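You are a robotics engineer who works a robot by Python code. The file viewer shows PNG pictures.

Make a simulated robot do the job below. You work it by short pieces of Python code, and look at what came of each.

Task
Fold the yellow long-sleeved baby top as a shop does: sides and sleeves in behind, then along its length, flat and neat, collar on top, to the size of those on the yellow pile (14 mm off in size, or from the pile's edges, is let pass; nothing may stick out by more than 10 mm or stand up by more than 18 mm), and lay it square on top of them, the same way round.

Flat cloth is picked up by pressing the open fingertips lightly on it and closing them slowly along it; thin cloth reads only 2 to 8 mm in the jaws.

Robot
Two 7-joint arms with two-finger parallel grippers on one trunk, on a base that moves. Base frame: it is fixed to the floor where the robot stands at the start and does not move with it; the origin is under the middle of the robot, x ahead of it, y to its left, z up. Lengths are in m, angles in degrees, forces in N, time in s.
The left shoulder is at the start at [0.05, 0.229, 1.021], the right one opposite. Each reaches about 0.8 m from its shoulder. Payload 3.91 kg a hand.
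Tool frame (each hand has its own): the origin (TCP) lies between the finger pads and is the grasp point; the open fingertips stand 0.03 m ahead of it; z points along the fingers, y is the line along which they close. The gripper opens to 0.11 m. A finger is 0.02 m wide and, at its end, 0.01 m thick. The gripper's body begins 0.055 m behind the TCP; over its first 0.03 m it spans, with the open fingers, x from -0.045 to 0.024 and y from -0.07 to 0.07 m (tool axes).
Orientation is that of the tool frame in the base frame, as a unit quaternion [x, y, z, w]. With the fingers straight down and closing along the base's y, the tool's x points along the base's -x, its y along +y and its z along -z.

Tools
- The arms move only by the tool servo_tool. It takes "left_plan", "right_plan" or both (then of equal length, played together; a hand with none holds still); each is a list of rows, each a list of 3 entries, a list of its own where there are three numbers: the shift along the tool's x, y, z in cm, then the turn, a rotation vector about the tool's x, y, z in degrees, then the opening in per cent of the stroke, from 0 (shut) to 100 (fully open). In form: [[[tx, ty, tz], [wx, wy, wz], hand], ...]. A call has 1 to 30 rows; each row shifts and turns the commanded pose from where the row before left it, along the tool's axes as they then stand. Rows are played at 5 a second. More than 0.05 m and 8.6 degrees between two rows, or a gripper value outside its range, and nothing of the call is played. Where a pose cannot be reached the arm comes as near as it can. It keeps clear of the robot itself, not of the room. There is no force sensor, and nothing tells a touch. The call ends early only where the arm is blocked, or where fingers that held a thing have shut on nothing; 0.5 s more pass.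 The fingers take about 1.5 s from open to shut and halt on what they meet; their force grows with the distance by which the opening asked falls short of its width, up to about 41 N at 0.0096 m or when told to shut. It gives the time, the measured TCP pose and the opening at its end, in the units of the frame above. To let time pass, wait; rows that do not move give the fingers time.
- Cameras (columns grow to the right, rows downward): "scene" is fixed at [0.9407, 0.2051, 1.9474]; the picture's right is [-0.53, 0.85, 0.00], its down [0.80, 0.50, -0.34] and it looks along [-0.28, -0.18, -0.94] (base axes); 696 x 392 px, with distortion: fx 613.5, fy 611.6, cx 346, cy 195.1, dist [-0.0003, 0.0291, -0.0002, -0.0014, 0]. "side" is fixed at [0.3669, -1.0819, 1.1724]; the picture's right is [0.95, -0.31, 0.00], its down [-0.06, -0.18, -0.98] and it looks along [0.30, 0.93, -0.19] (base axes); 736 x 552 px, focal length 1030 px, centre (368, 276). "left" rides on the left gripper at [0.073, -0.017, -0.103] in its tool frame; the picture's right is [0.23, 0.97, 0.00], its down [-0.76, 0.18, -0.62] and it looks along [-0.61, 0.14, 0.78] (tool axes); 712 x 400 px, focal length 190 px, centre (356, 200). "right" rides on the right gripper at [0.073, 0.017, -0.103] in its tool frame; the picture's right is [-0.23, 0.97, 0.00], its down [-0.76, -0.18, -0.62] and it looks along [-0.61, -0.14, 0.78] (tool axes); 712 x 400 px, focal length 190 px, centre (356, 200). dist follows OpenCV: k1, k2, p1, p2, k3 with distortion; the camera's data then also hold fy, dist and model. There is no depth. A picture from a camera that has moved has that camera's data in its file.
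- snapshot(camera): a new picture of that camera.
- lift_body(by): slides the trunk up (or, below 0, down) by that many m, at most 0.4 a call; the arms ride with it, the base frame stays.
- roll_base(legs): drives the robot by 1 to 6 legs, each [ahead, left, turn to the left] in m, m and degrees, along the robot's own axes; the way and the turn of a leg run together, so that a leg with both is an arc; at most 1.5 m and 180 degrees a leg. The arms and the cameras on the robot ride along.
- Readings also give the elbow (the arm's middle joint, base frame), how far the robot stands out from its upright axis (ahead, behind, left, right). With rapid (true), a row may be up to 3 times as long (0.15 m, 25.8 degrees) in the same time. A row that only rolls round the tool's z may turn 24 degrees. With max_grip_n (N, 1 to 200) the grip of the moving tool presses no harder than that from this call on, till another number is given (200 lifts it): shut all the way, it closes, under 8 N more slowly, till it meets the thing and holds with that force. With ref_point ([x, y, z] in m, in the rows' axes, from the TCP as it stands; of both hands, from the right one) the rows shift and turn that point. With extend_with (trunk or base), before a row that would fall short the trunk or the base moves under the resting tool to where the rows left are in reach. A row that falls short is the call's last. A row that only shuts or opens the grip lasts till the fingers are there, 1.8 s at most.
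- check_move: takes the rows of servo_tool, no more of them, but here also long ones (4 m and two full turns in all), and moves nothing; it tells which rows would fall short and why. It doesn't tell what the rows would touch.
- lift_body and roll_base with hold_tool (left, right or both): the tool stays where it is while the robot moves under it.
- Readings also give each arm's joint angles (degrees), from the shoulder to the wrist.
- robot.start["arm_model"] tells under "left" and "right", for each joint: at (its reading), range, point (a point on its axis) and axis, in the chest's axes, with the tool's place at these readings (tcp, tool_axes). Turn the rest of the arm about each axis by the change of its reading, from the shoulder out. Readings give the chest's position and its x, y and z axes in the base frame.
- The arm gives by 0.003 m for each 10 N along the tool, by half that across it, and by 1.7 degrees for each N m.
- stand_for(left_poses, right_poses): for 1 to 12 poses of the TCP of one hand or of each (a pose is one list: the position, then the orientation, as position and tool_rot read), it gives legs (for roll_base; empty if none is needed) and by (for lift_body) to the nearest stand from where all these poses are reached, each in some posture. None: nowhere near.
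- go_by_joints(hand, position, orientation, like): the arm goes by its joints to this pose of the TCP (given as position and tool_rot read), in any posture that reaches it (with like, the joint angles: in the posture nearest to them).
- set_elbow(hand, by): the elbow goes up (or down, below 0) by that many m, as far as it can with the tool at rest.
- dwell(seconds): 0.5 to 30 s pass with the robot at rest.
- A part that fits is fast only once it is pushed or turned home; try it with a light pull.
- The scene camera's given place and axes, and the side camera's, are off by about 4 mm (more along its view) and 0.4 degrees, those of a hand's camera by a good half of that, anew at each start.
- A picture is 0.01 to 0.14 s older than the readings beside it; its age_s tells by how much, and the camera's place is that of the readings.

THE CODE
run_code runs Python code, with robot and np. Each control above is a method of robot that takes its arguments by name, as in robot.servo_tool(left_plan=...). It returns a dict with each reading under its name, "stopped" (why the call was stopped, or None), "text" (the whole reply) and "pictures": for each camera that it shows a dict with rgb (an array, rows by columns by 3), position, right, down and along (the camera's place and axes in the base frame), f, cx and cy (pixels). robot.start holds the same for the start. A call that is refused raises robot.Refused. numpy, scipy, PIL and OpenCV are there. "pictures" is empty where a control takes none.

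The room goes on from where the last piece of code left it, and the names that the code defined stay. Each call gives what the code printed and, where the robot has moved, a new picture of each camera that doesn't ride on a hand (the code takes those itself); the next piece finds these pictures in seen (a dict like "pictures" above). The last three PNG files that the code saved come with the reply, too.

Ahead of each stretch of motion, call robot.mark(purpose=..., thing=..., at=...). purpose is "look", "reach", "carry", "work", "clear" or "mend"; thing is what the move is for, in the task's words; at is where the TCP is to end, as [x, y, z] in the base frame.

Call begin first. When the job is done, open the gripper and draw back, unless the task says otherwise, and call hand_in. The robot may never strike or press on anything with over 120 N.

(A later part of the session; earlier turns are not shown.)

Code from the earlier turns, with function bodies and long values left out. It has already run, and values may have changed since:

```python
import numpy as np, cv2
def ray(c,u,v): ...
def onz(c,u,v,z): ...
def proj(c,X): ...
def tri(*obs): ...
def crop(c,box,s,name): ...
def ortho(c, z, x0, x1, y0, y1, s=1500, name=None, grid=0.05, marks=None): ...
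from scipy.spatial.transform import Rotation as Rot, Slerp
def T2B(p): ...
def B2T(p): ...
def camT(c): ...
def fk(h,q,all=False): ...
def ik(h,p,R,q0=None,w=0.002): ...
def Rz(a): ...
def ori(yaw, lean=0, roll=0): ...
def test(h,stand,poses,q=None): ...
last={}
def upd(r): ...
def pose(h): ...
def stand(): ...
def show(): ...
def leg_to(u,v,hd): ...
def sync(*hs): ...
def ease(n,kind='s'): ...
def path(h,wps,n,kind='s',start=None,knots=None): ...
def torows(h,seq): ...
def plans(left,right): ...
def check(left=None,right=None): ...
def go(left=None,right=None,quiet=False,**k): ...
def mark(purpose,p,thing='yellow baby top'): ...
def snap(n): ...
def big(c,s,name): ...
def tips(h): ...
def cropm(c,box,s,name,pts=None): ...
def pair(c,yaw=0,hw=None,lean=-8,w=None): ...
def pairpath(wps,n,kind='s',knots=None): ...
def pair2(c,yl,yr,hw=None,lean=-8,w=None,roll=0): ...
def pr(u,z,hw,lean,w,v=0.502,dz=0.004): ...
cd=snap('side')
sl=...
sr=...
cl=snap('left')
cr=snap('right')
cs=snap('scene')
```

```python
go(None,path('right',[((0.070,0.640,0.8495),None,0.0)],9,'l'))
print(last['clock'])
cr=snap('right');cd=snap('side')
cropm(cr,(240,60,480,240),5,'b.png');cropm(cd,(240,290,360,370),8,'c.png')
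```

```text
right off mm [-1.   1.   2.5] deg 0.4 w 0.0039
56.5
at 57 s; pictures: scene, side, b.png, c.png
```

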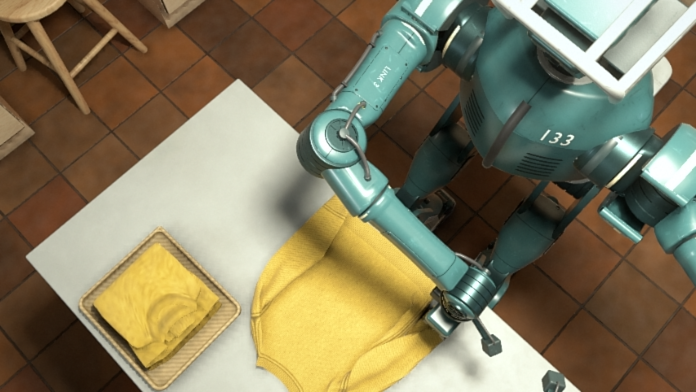

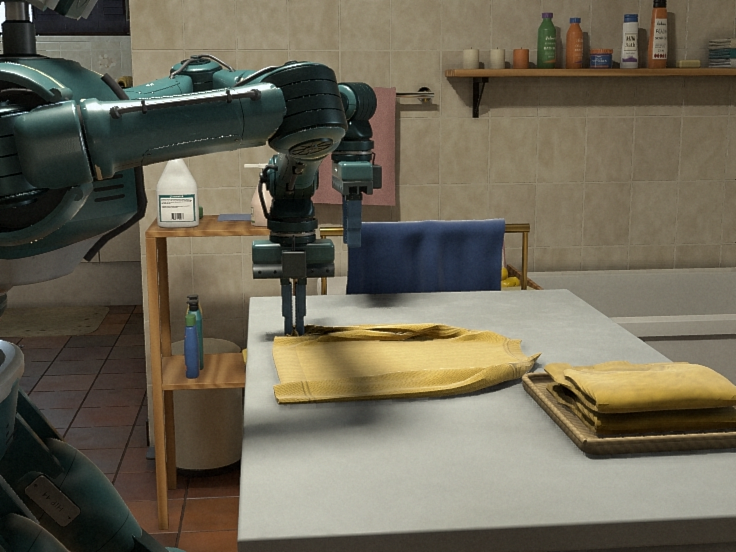

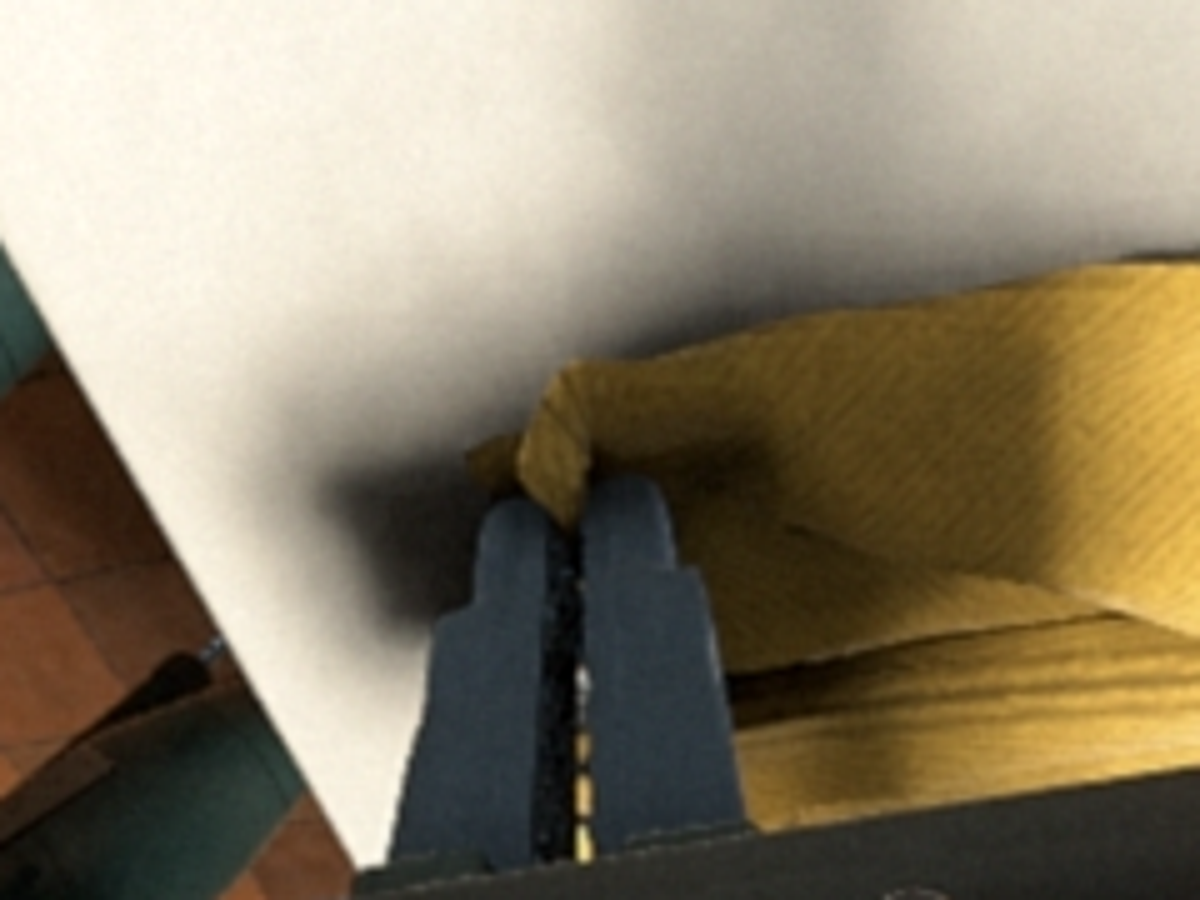

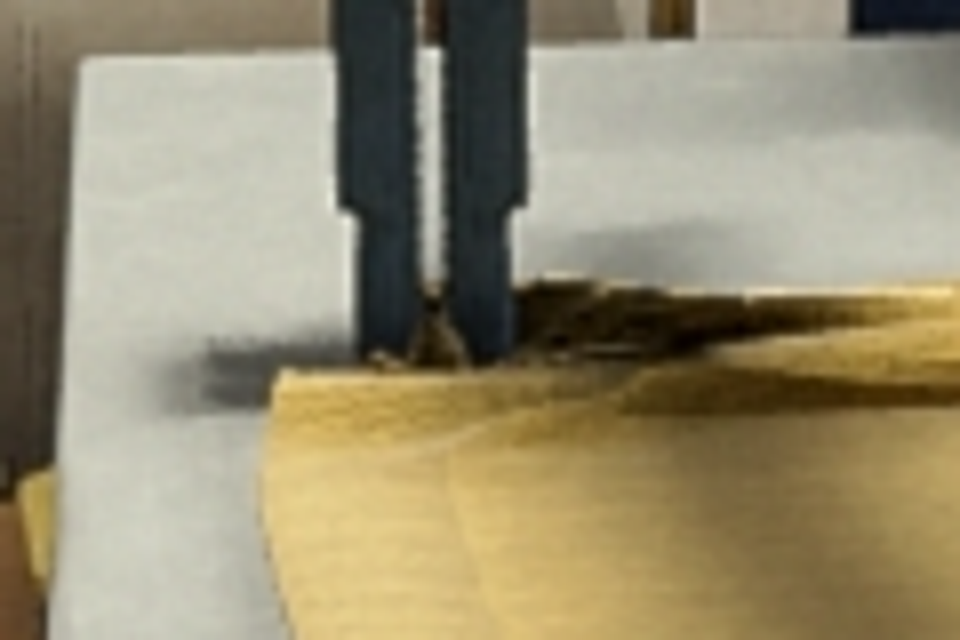

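```python
zt=0.851
sr=path('right',[((0.11,0.63,zt+0.09),ori(-105,0),None),((0.145,0.56,zt+0.168),ori(-140,0),None),((0.15,0.47,zt+0.148),ori(-175,0),None),((0.152,0.40,zt+0.085),ori(-205,0),None)],22)
check(None,sr)
mark('work',(0.152,0.40,zt+0.085),'left sleeve of the yellow baby top')
go(None,sr);show()
cl=snap('left');cs=snap('scene');cd=snap('side')
ortho(cs,0.827,-0.03,0.40,0.28,0.74,2600,'a.png')
cropm(cl,(0,0,360,260),4,'b.png');cropm(cd,(250,240,560,420),5,'c.png')
```

```text
right_plan 22 max step cm 2.5 deg 7.3
every row is in reach
right off mm [ 0.4  0.2 -0.4] deg 0.1 w 0.0036
t 61.3 stopped None stand [-0.282  0.516  0.6    1.1  ]
left [0.1703 0.8301 0.9504] z [ 0.002 -0.002 -1.   ] y [-0.081  0.997 -0.002] w 0.0286 [112.8, 59.7, -112.1, 102.9, -79.4, 85.3, -135.4]
right [0.1524 0.4002 0.9356] z [ 0.     0.002 -1.   ] y [-0.422 -0.906 -0.002] w 0.0036 [117.2, 31.6, -118.9, 107.0, -71.0, 71.0, 91.9]
at 61 s; pictures: scene, side, a.png, b.png, c.png
```

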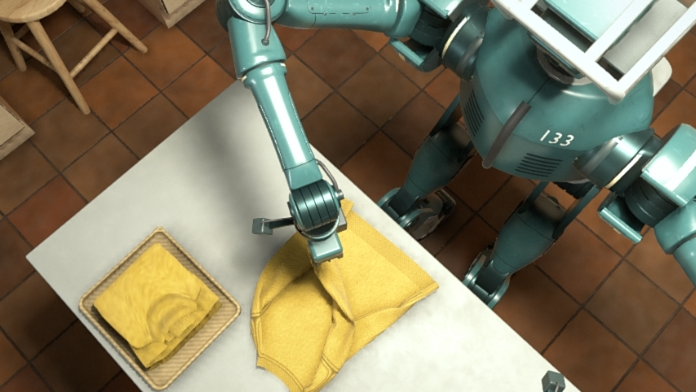

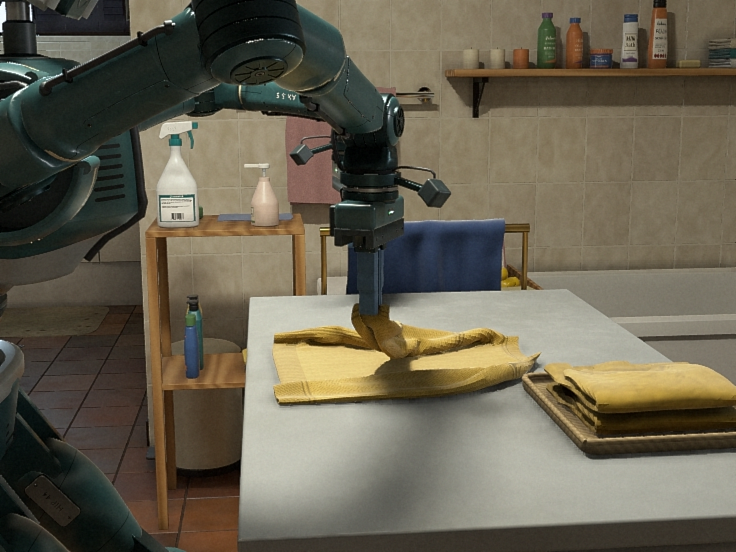

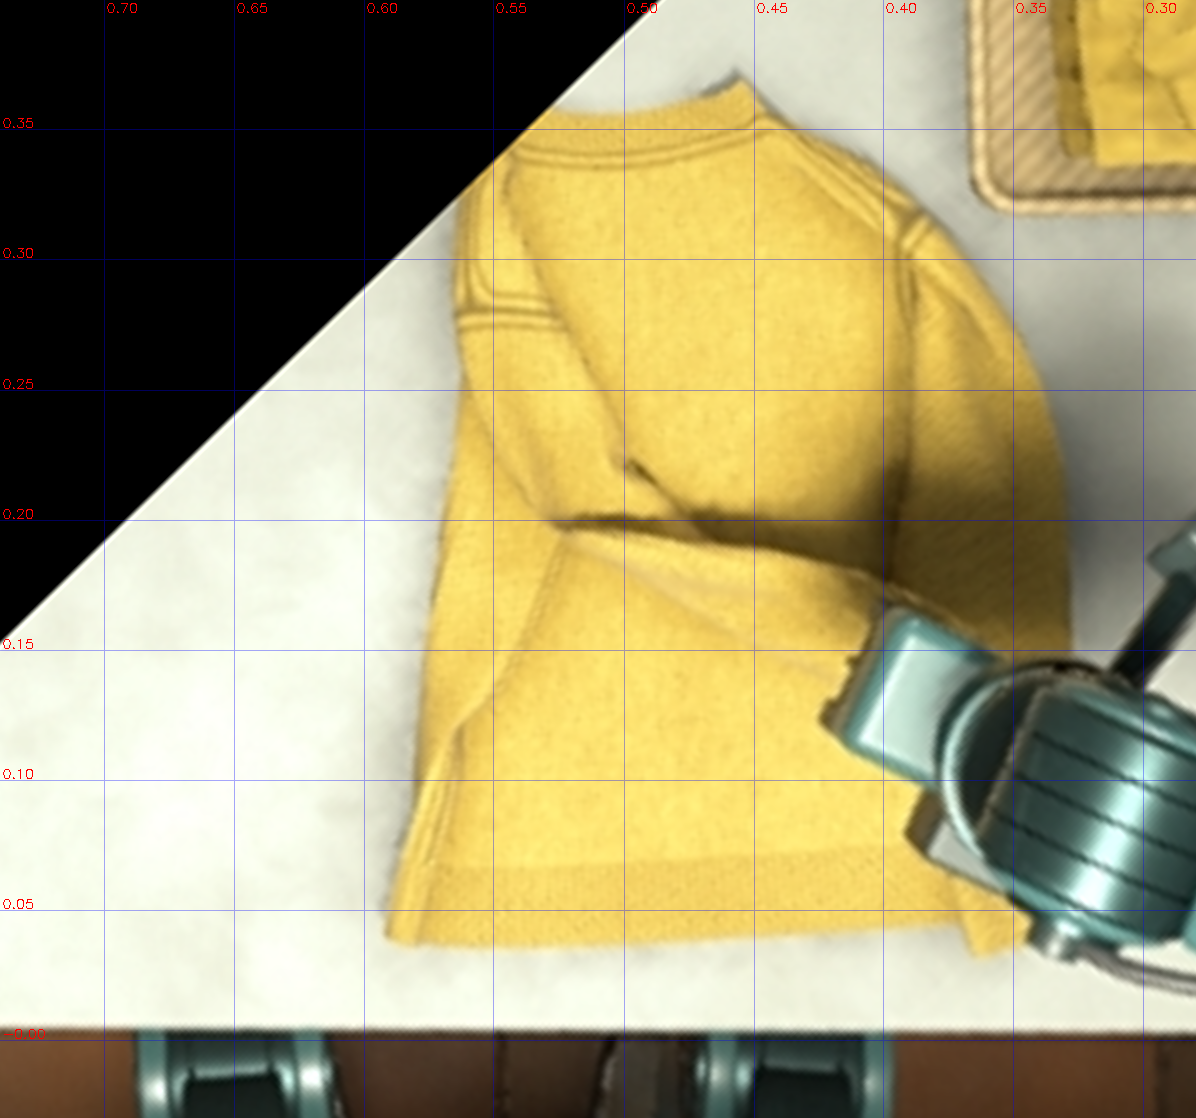

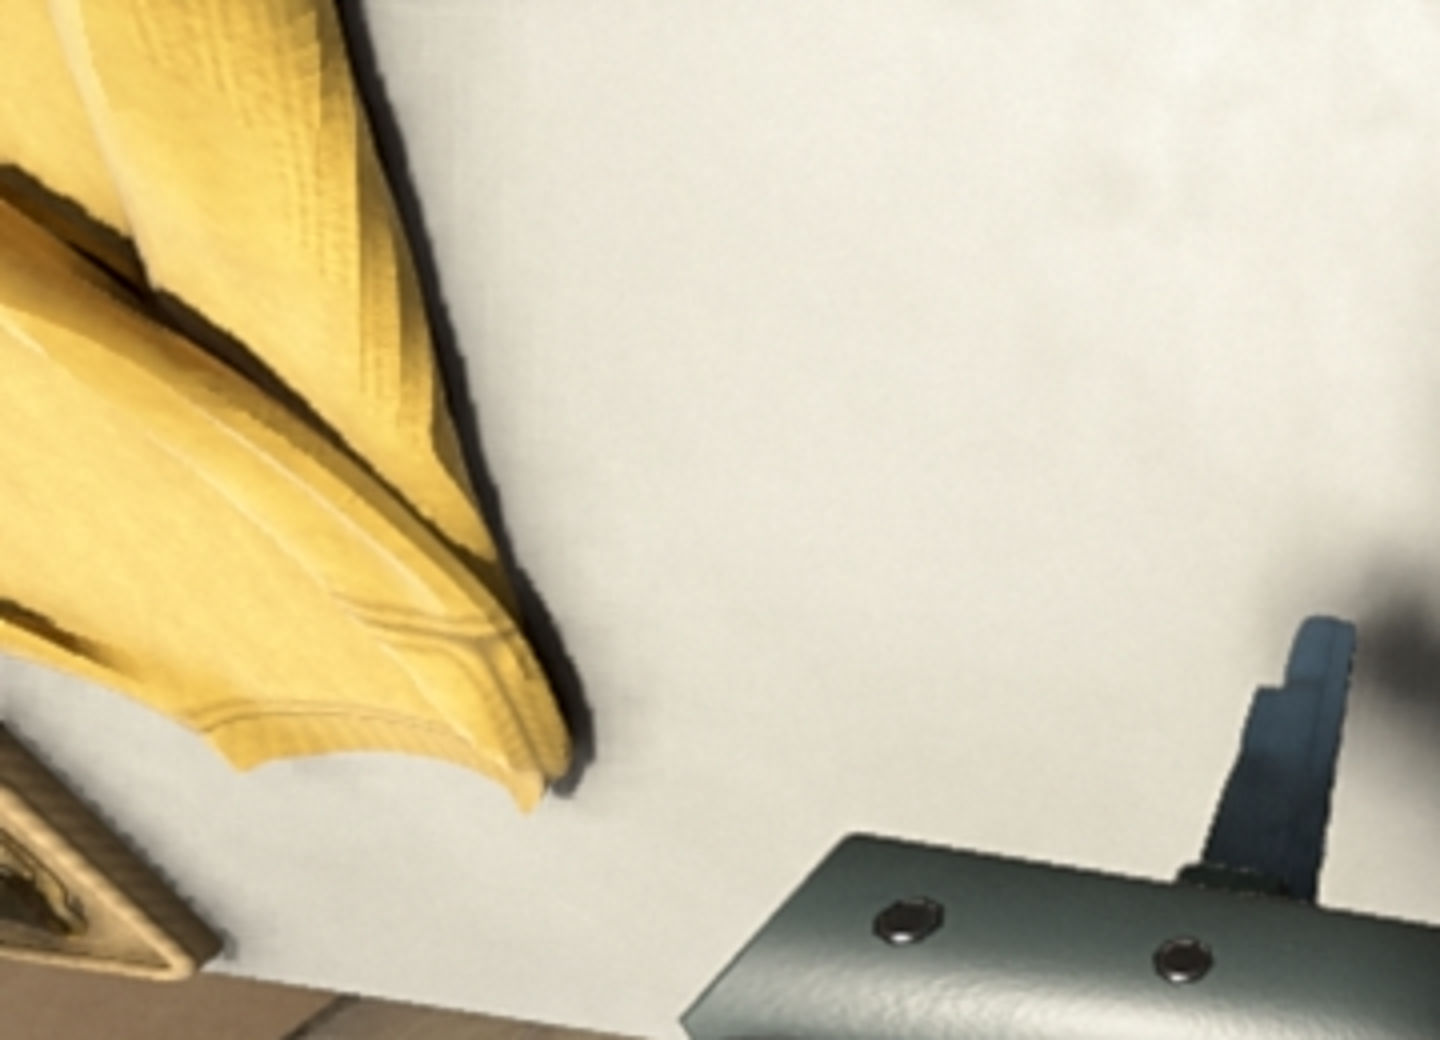

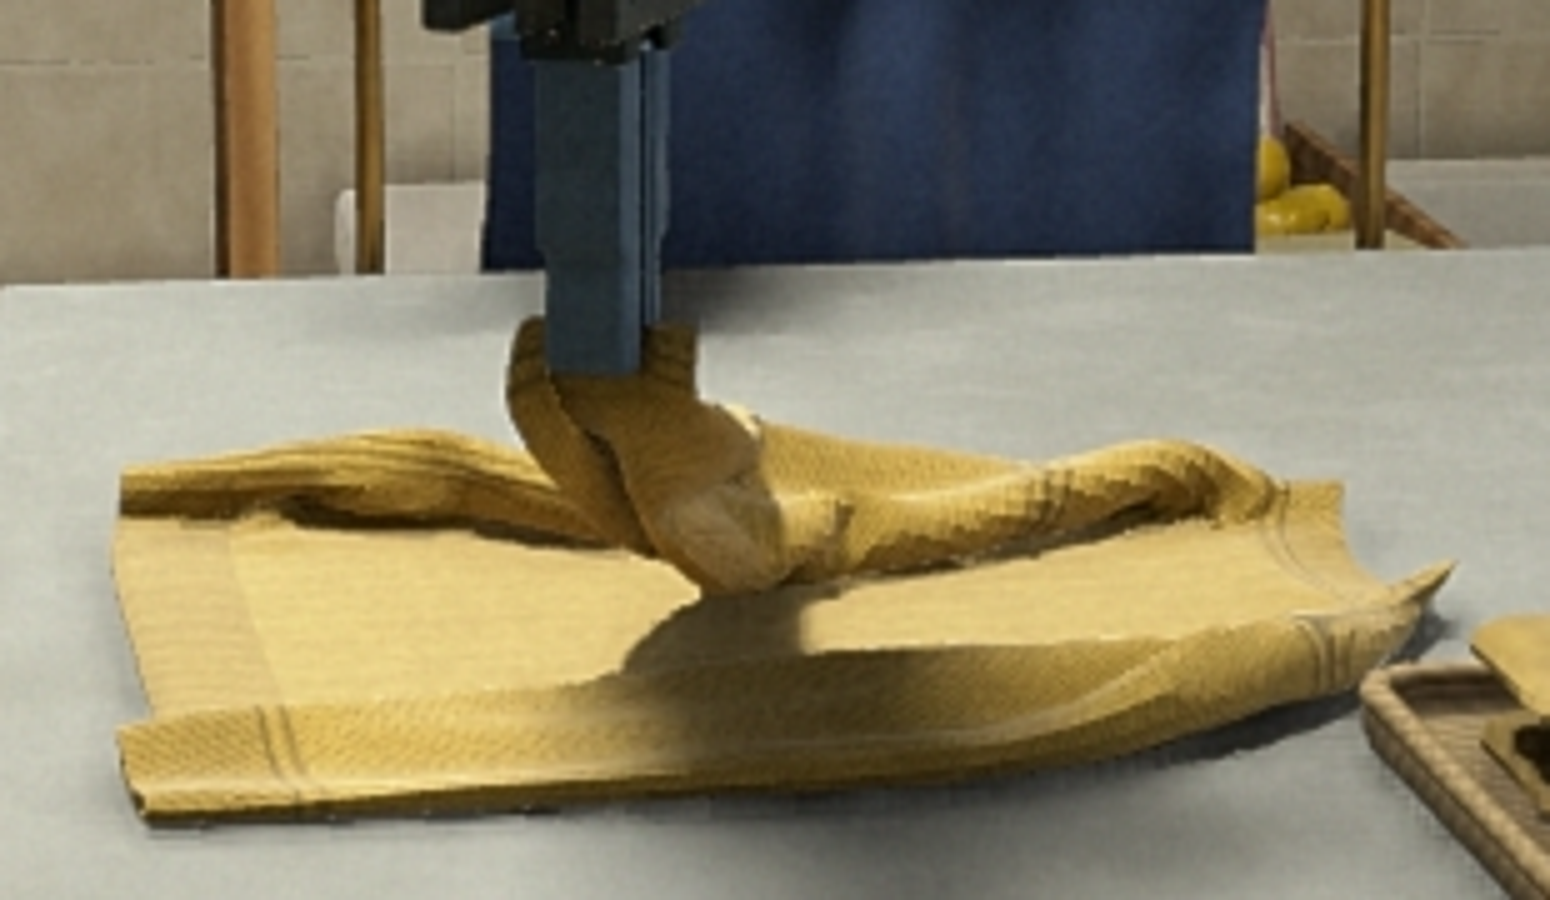

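```python
def tilt(az,a): # fingers point toward azimuth az by a degrees
    d=Rz(az)@np.array([1.,0,0]); return Rot.from_rotvec(np.cross([0,0,-1.],d)*np.radians(a)).as_matrix()
def tipw(p,R,w=None): # waypoint by fingertip place
    return (np.array(p,float)-0.03*R[:,2],R,w)
ZR=0.820; ZL=0.824   # table top in each arm's own reckoning
sr=path('right',[tipw((0.165,0.50,ZR+0.155),ori(-175)),tipw((0.18,0.63,ZR+0.17),tilt(100,10)@ori(-150)),tipw((0.17,0.745,ZR+0.10),tilt(100,25)@ori(-143)),tipw((0.155,0.792,ZR+0.03),tilt(100,32)@ori(-140))],20)
sl=path('left',[((0.15,0.87,1.06),ori(5),None),((0.13,0.885,1.11),ori(5),None)],10)+[None]*10
sl=[s if s is not None else sl[9] for s in sl]
check(sl,sr)
q=last['right_joint angles'];test('right',stand(),[(s[0],s[1]) for s in sr[3::4]],q)
```

```text
left_plan 20 max step cm 2.3 deg 0.0
right_plan 20 max step cm 3.2 deg 6.6
every row is in reach
right [0.158 0.448 0.981] [ 118.   24. -112.   99.  -66.   77.   78.] err 0.0000 0.0 elb [ 0.31 -0.34  0.13]
right [0.172 0.542 1.013] [ 115.   10. -104.   84.  -63.   81.   56.] err 0.0000 0.0 elb [ 0.33 -0.26  0.13]
right [0.18  0.661 1.009] [108.  -6. -98.  64. -63.  77.  36.] err 0.0000 0.0 elb [ 0.34 -0.18  0.09]
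right [0.17  0.743 0.934] [ 96. -14. -98.  56. -66.  63.  28.] err 0.0000 0.0 elb [ 0.34 -0.13  0.03]
right [0.158 0.776 0.875] [  87.  -18. -100.   52.  -68.   54.   23.] err 0.0000 0.0 elb [ 0.34 -0.12 -0.02]
at 61 s; pictures: scene, side
```

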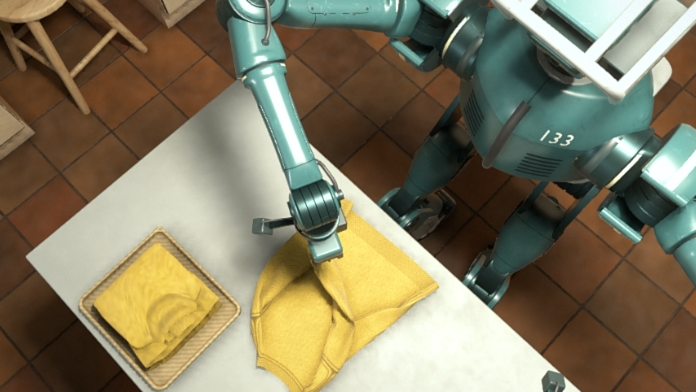

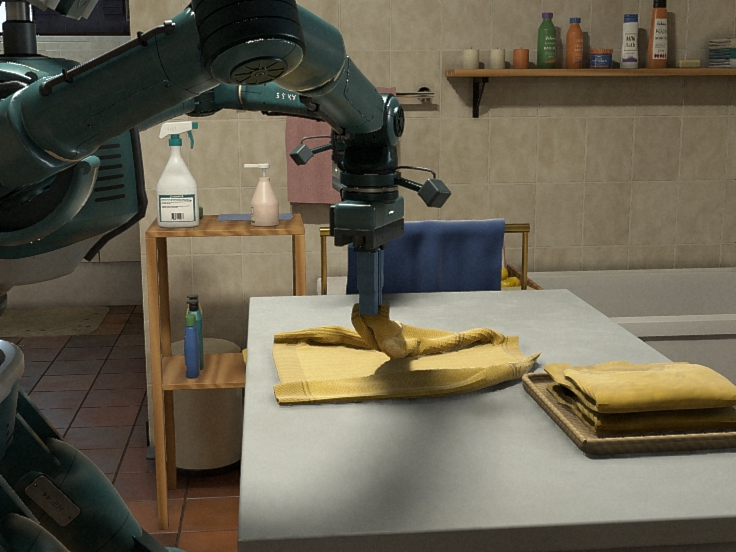

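```python
mark('mend',sr[-1][0],'left sleeve of the yellow baby top')
go(sl,sr);show()
cl=snap('left');cs=snap('scene');cd=snap('side');cr=snap('right')
ortho(cs,0.825,-0.03,0.40,0.28,0.84,2400,'a.png')
big(cl,2,'b.png');cropm(cd,(250,260,560,420),5,'c.png')
```

```text
left off mm [0.8 0.2 0.4] deg 0.3 w 0.0286
right off mm [ 0.1  0.5 -0.6] deg 0.2 w 0.0036
t 65.9 stopped None stand [-0.282  0.516  0.6    1.101]
left [0.1308 0.8852 1.1104] z [ 0.003 -0.004 -1.   ] y [-0.089  0.996 -0.004] w 0.0286 [131.1, 64.5, -106.1, 96.6, -69.9, 108.9, -142.5]
right [0.1579 0.7769 0.8748] z [-0.096  0.522 -0.847] y [ 0.621 -0.634 -0.461] w 0.0036 [86.4, -17.1, -99.0, 53.5, -69.6, 54.4, 24.0]
at 66 s; pictures: scene, side, a.png, b.png, c.png
```

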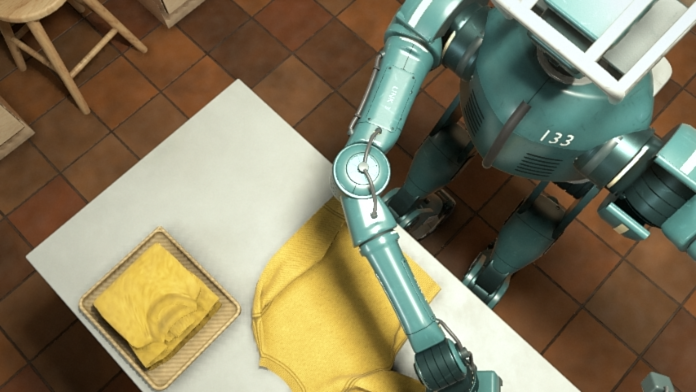

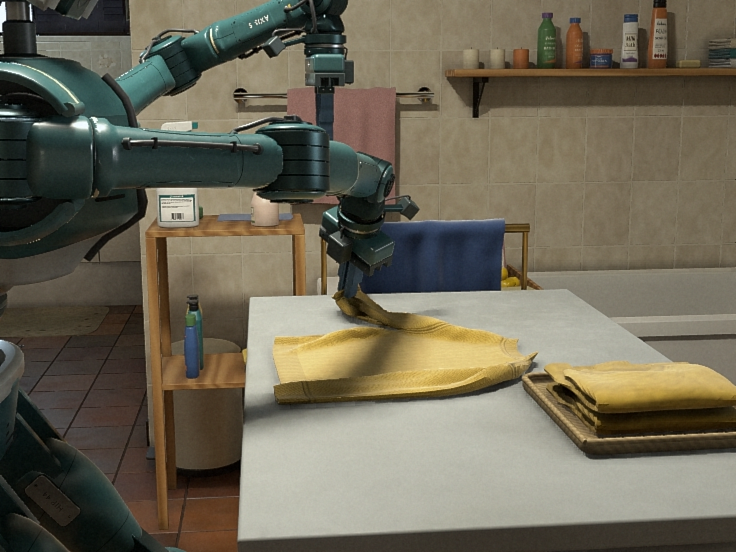

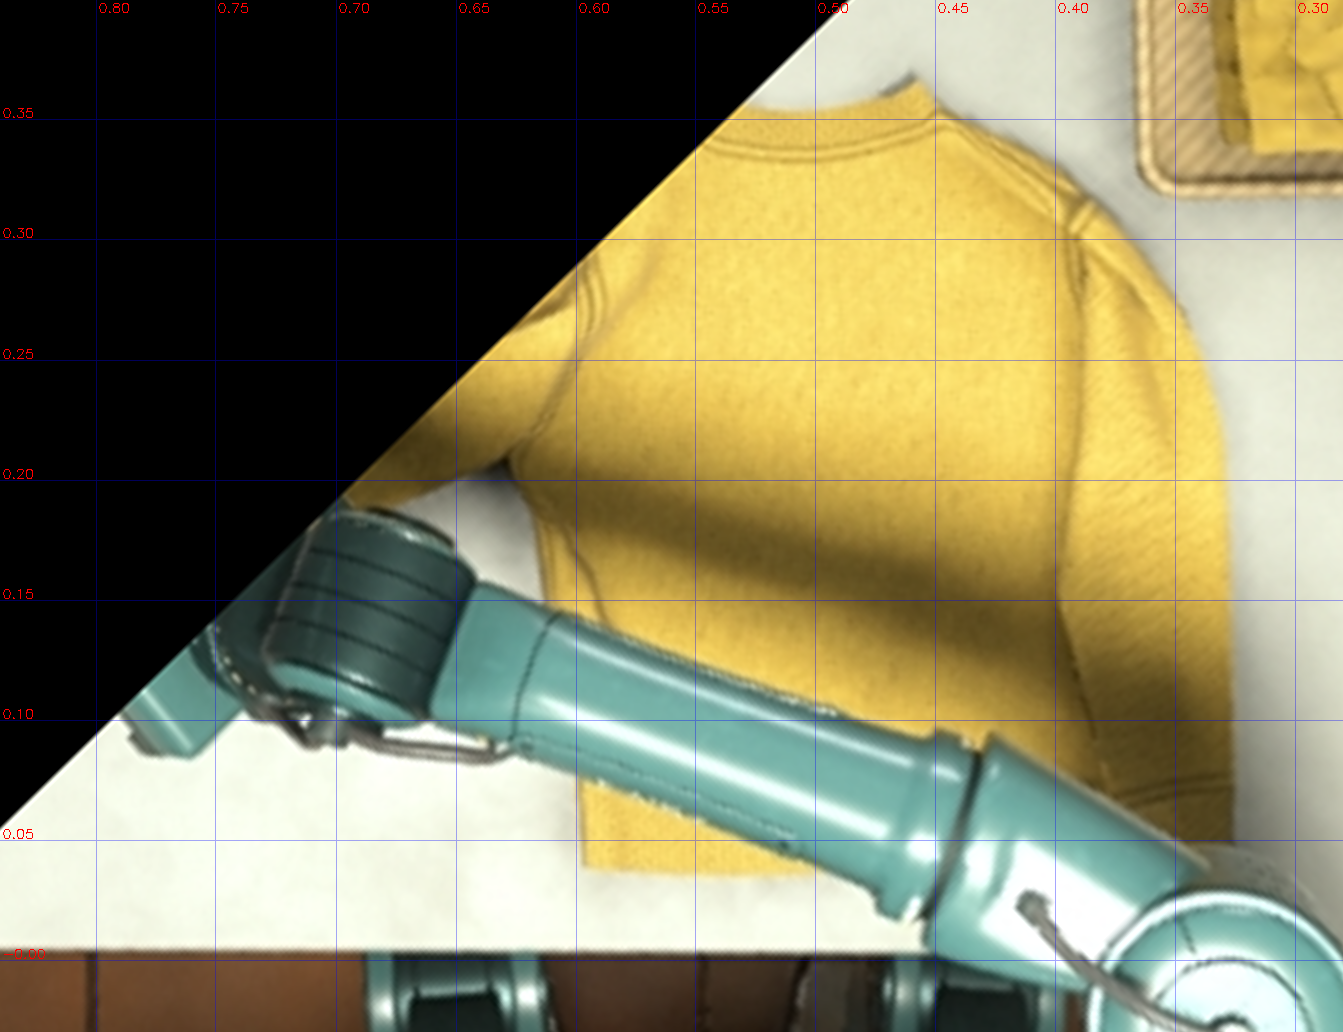

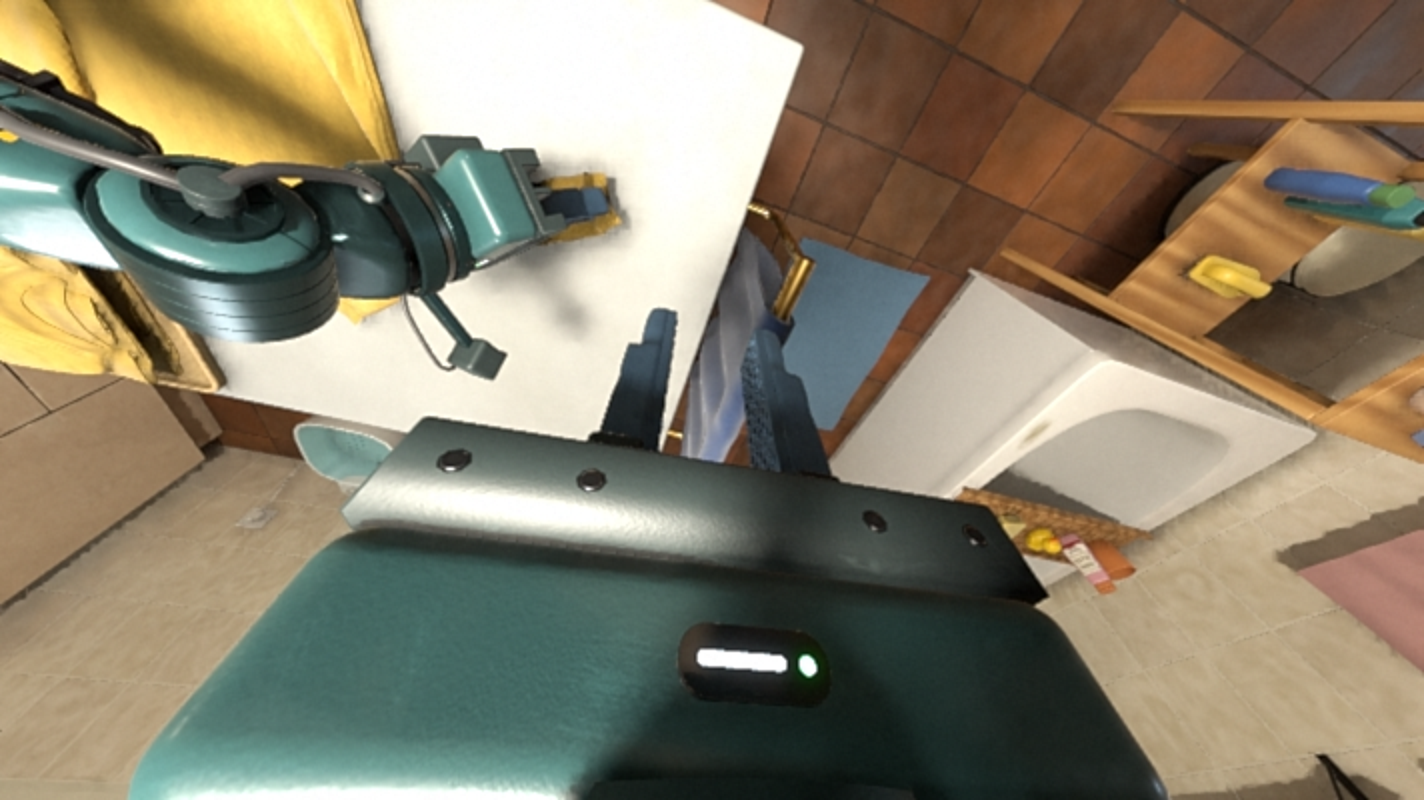

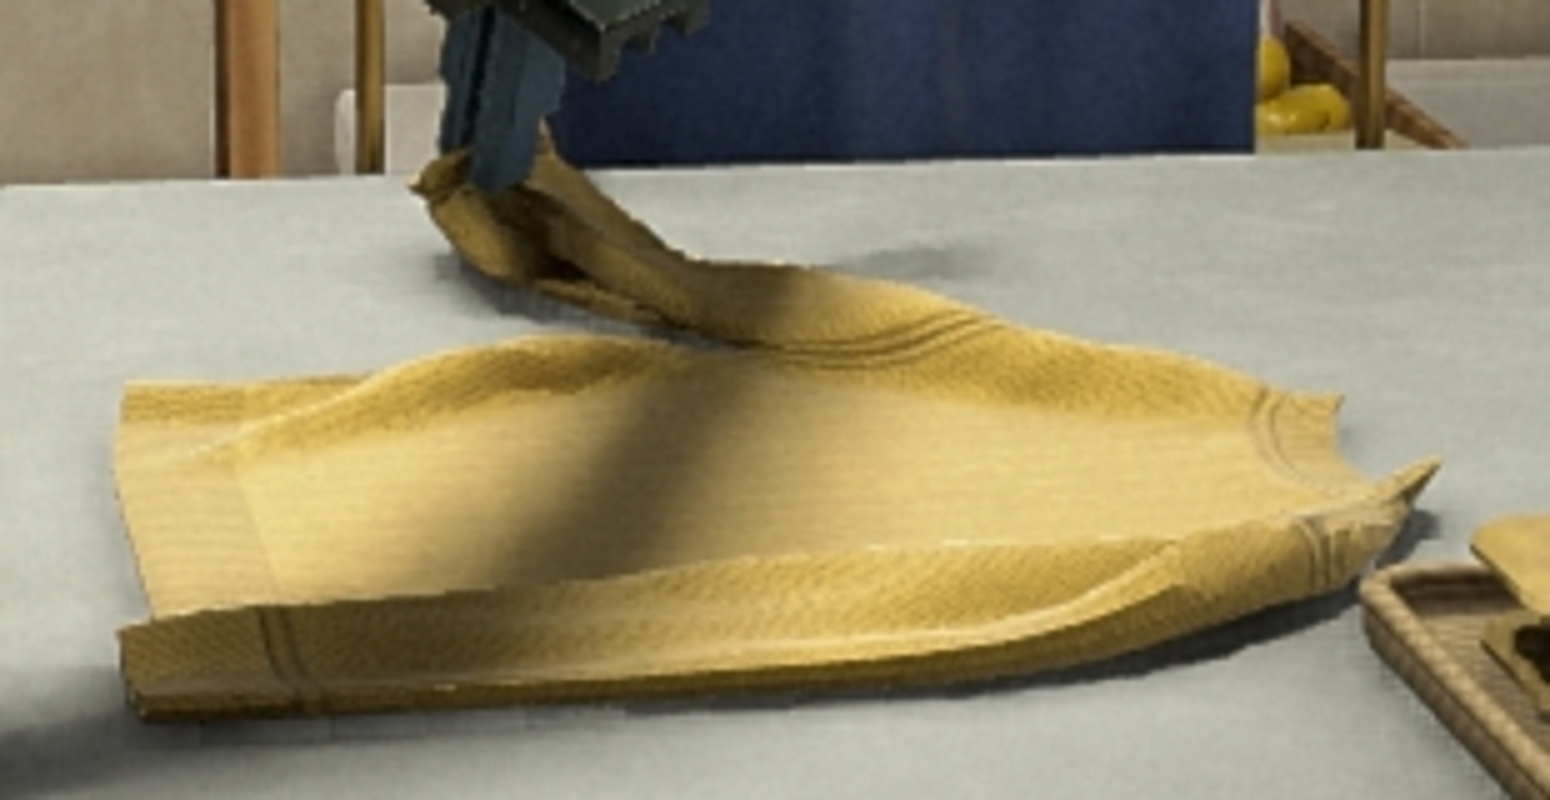

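```python
big(cr,2,'a.png')
ortho(cr,0.827,0.0,0.42,0.45,0.86,2400,'b.png')
cropm(cd,(320,280,480,360),10,'c.png')
```

```text
at 66 s; pictures: a.png, b.png, c.png
```

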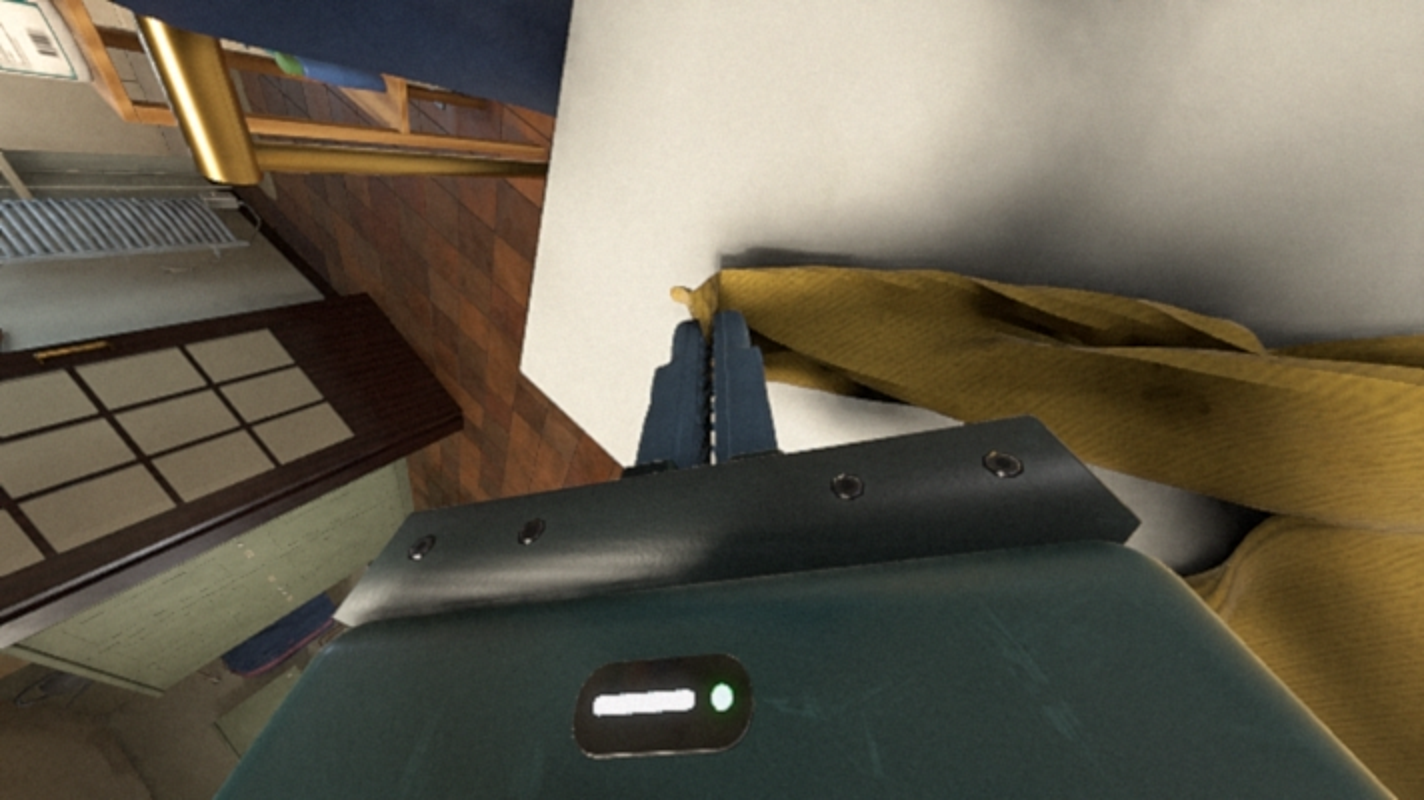

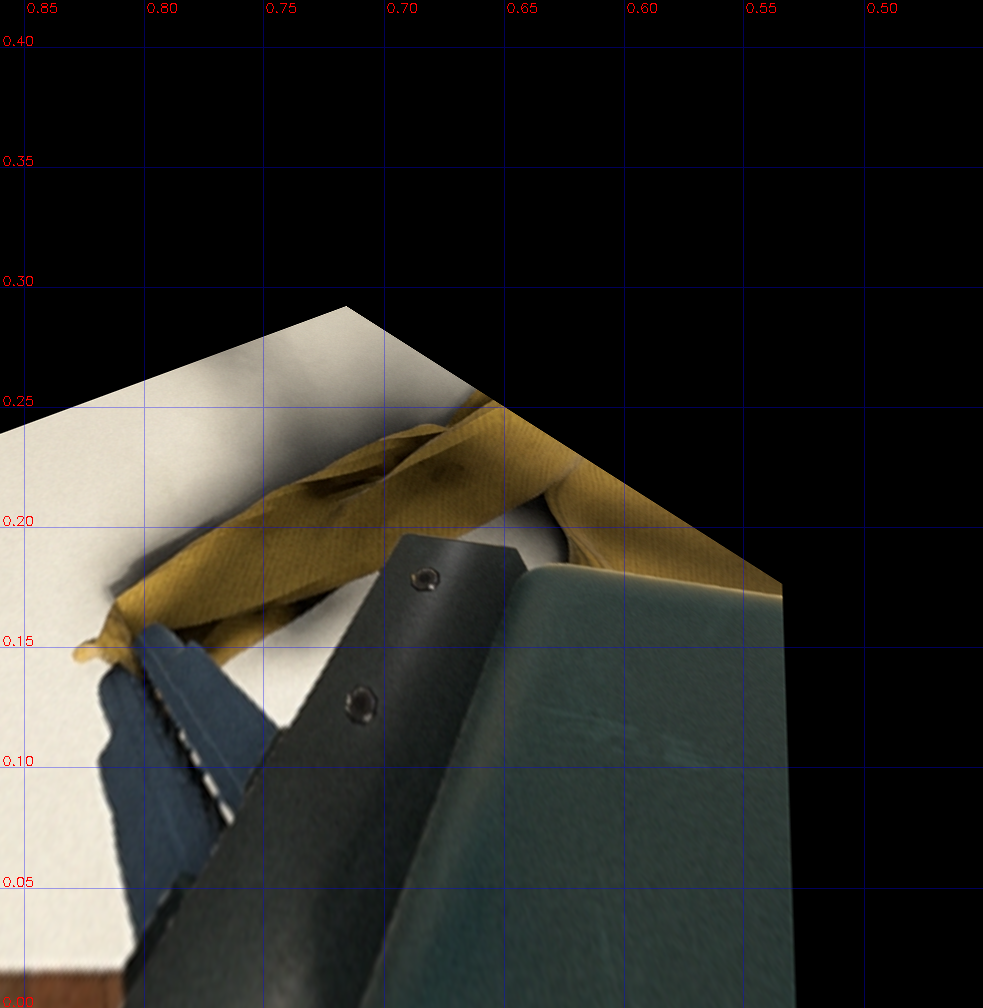

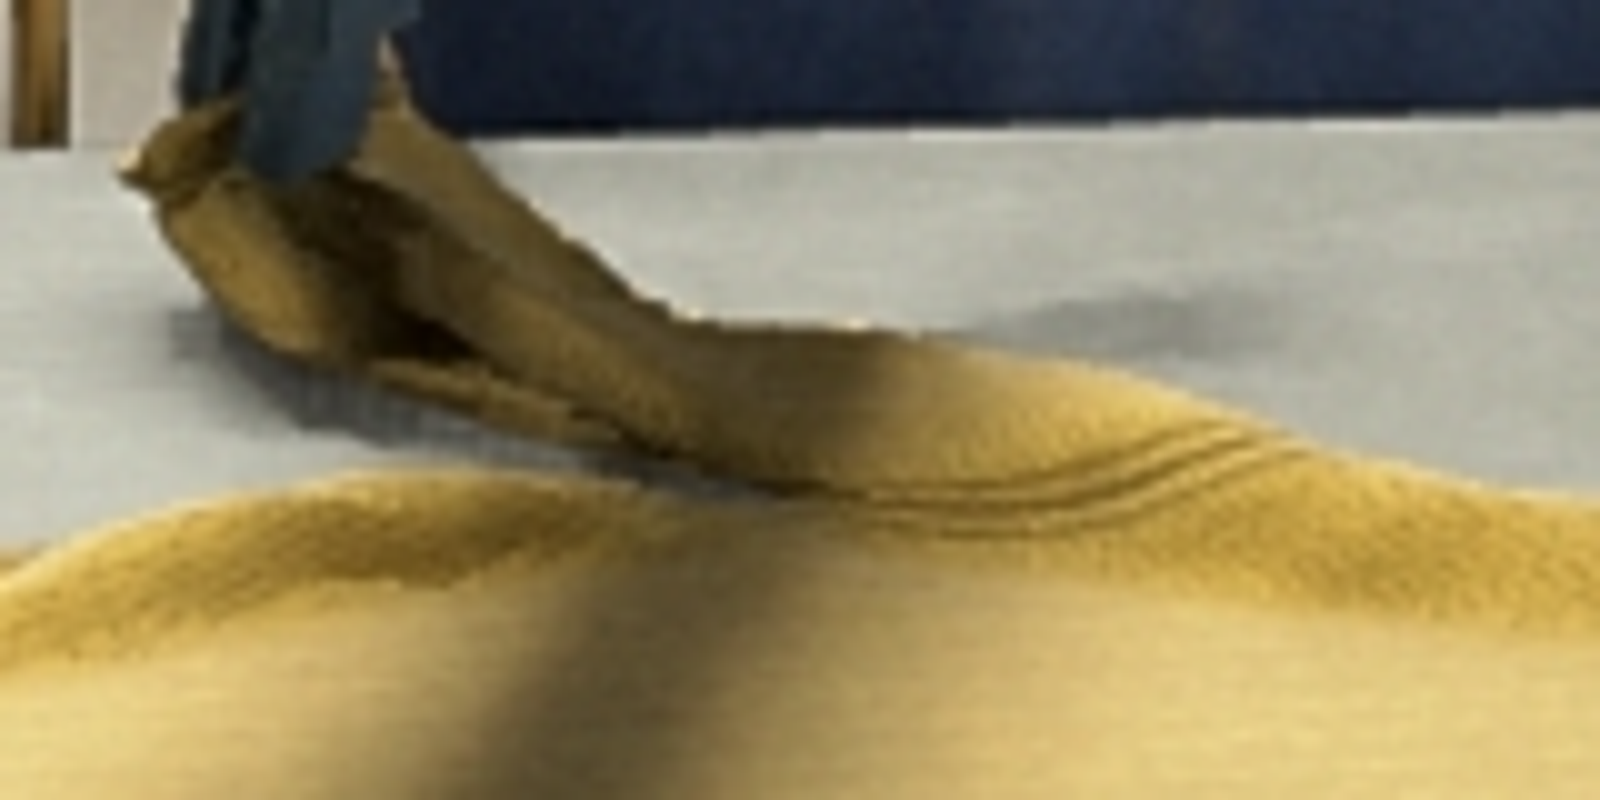

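```python
sr=path('right',[tipw((0.175,0.755,ZR+0.11),tilt(100,22)@ori(-185)),tipw((0.195,0.69,ZR+0.17),tilt(95,14)@ori(-280))],22,knots=[0.36,1.0])
check(None,sr)
test('right',stand(),[(s[0],s[1]) for s in sr[1::4]],last['right_joint angles'])
```

```text
right_plan 22 max step cm 1.2 deg 8.8
every row is in reach
right [0.161 0.772 0.89 ] [ 89. -17. -99.  53. -69.  56.  31.] err 0.0000 0.0 elb [ 0.34 -0.12 -0.01]
right [0.17  0.757 0.931] [ 96. -17. -99.  53. -65.  62.  53.] err 0.0000 0.0 elb [ 0.34 -0.12  0.03]
right [0.18  0.736 0.969] [ 102.  -17. -101.   51.  -60.   68.   82.] err 0.0000 0.0 elb [ 0.33 -0.12  0.06]
right [0.188 0.714 0.998] [ 109.  -15. -104.   53.  -56.   70.  116.] err 0.0000 0.0 elb [ 0.33 -0.13  0.09]
right [0.193 0.695 1.015] [ 113.  -14. -108.   53.  -51.   72.  143.] err 0.0000 0.0 elb [ 0.33 -0.14  0.11]
right [0.196 0.683 1.019] [ 115.  -14. -110.   53.  -47.   73.  160.] err 0.0000 0.0 elb [ 0.32 -0.14  0.12]
at 66 s; pictures: scene, side
```

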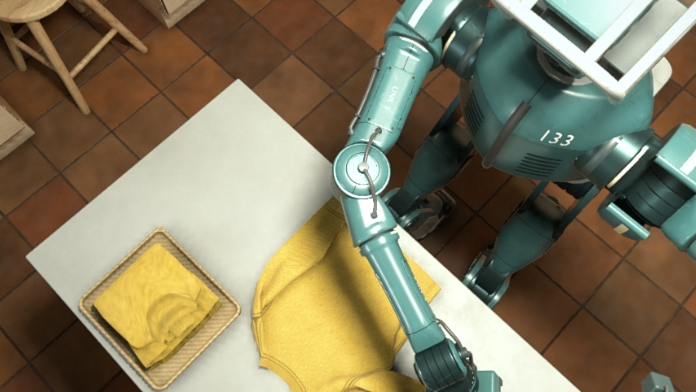

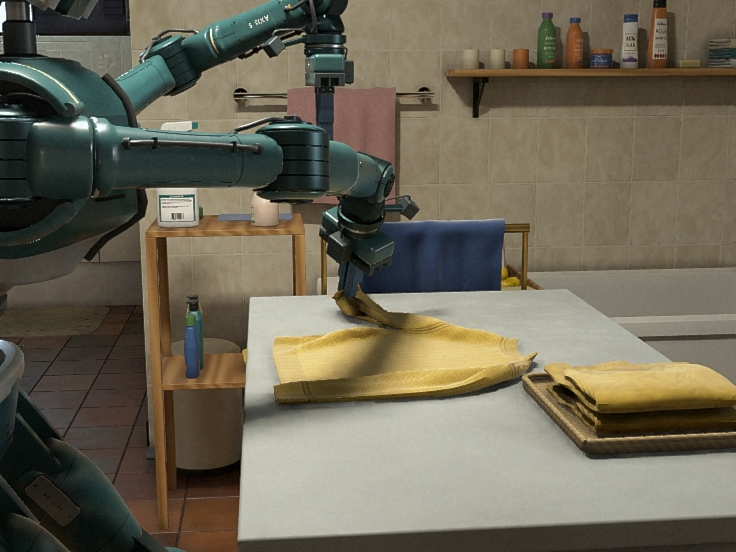

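```python
sr=path('right',[tipw((0.175,0.755,ZR+0.11),tilt(100,22)@ori(-187)),tipw((0.195,0.69,ZR+0.17),tilt(95,14)@ori(-283))],24,knots=[0.35,1.0])
mark('mend',sr[-1][0],'left sleeve of the yellow baby top')
go(None,sr);show()
cl=snap('left');cs=snap('scene');cd=snap('side');cr=snap('right')
big(cr,1.5,'a.png')
cropm(cl,(0,0,360,260),4,'b.png');cropm(cd,(260,180,560,400),5,'c.png')
```

```text
right off mm [ 0.2  0.4 -0.8] deg 0.1 w 0.0035
t 71.5 stopped None stand [-0.282  0.516  0.6    1.101]
left [0.1308 0.8852 1.1104] z [ 0.003 -0.004 -1.   ] y [-0.089  0.996 -0.004] w 0.0286 [131.1, 64.5, -106.1, 96.6, -69.9, 108.9, -142.5]
right [0.1959 0.6831 1.0183] z [-0.021  0.239 -0.971] y [-0.974  0.215  0.074] w 0.0035 [116.0, -13.3, -112.3, 55.0, -45.1, 72.1, 162.9]
at 72 s; pictures: scene, side, a.png, b.png, c.png
```

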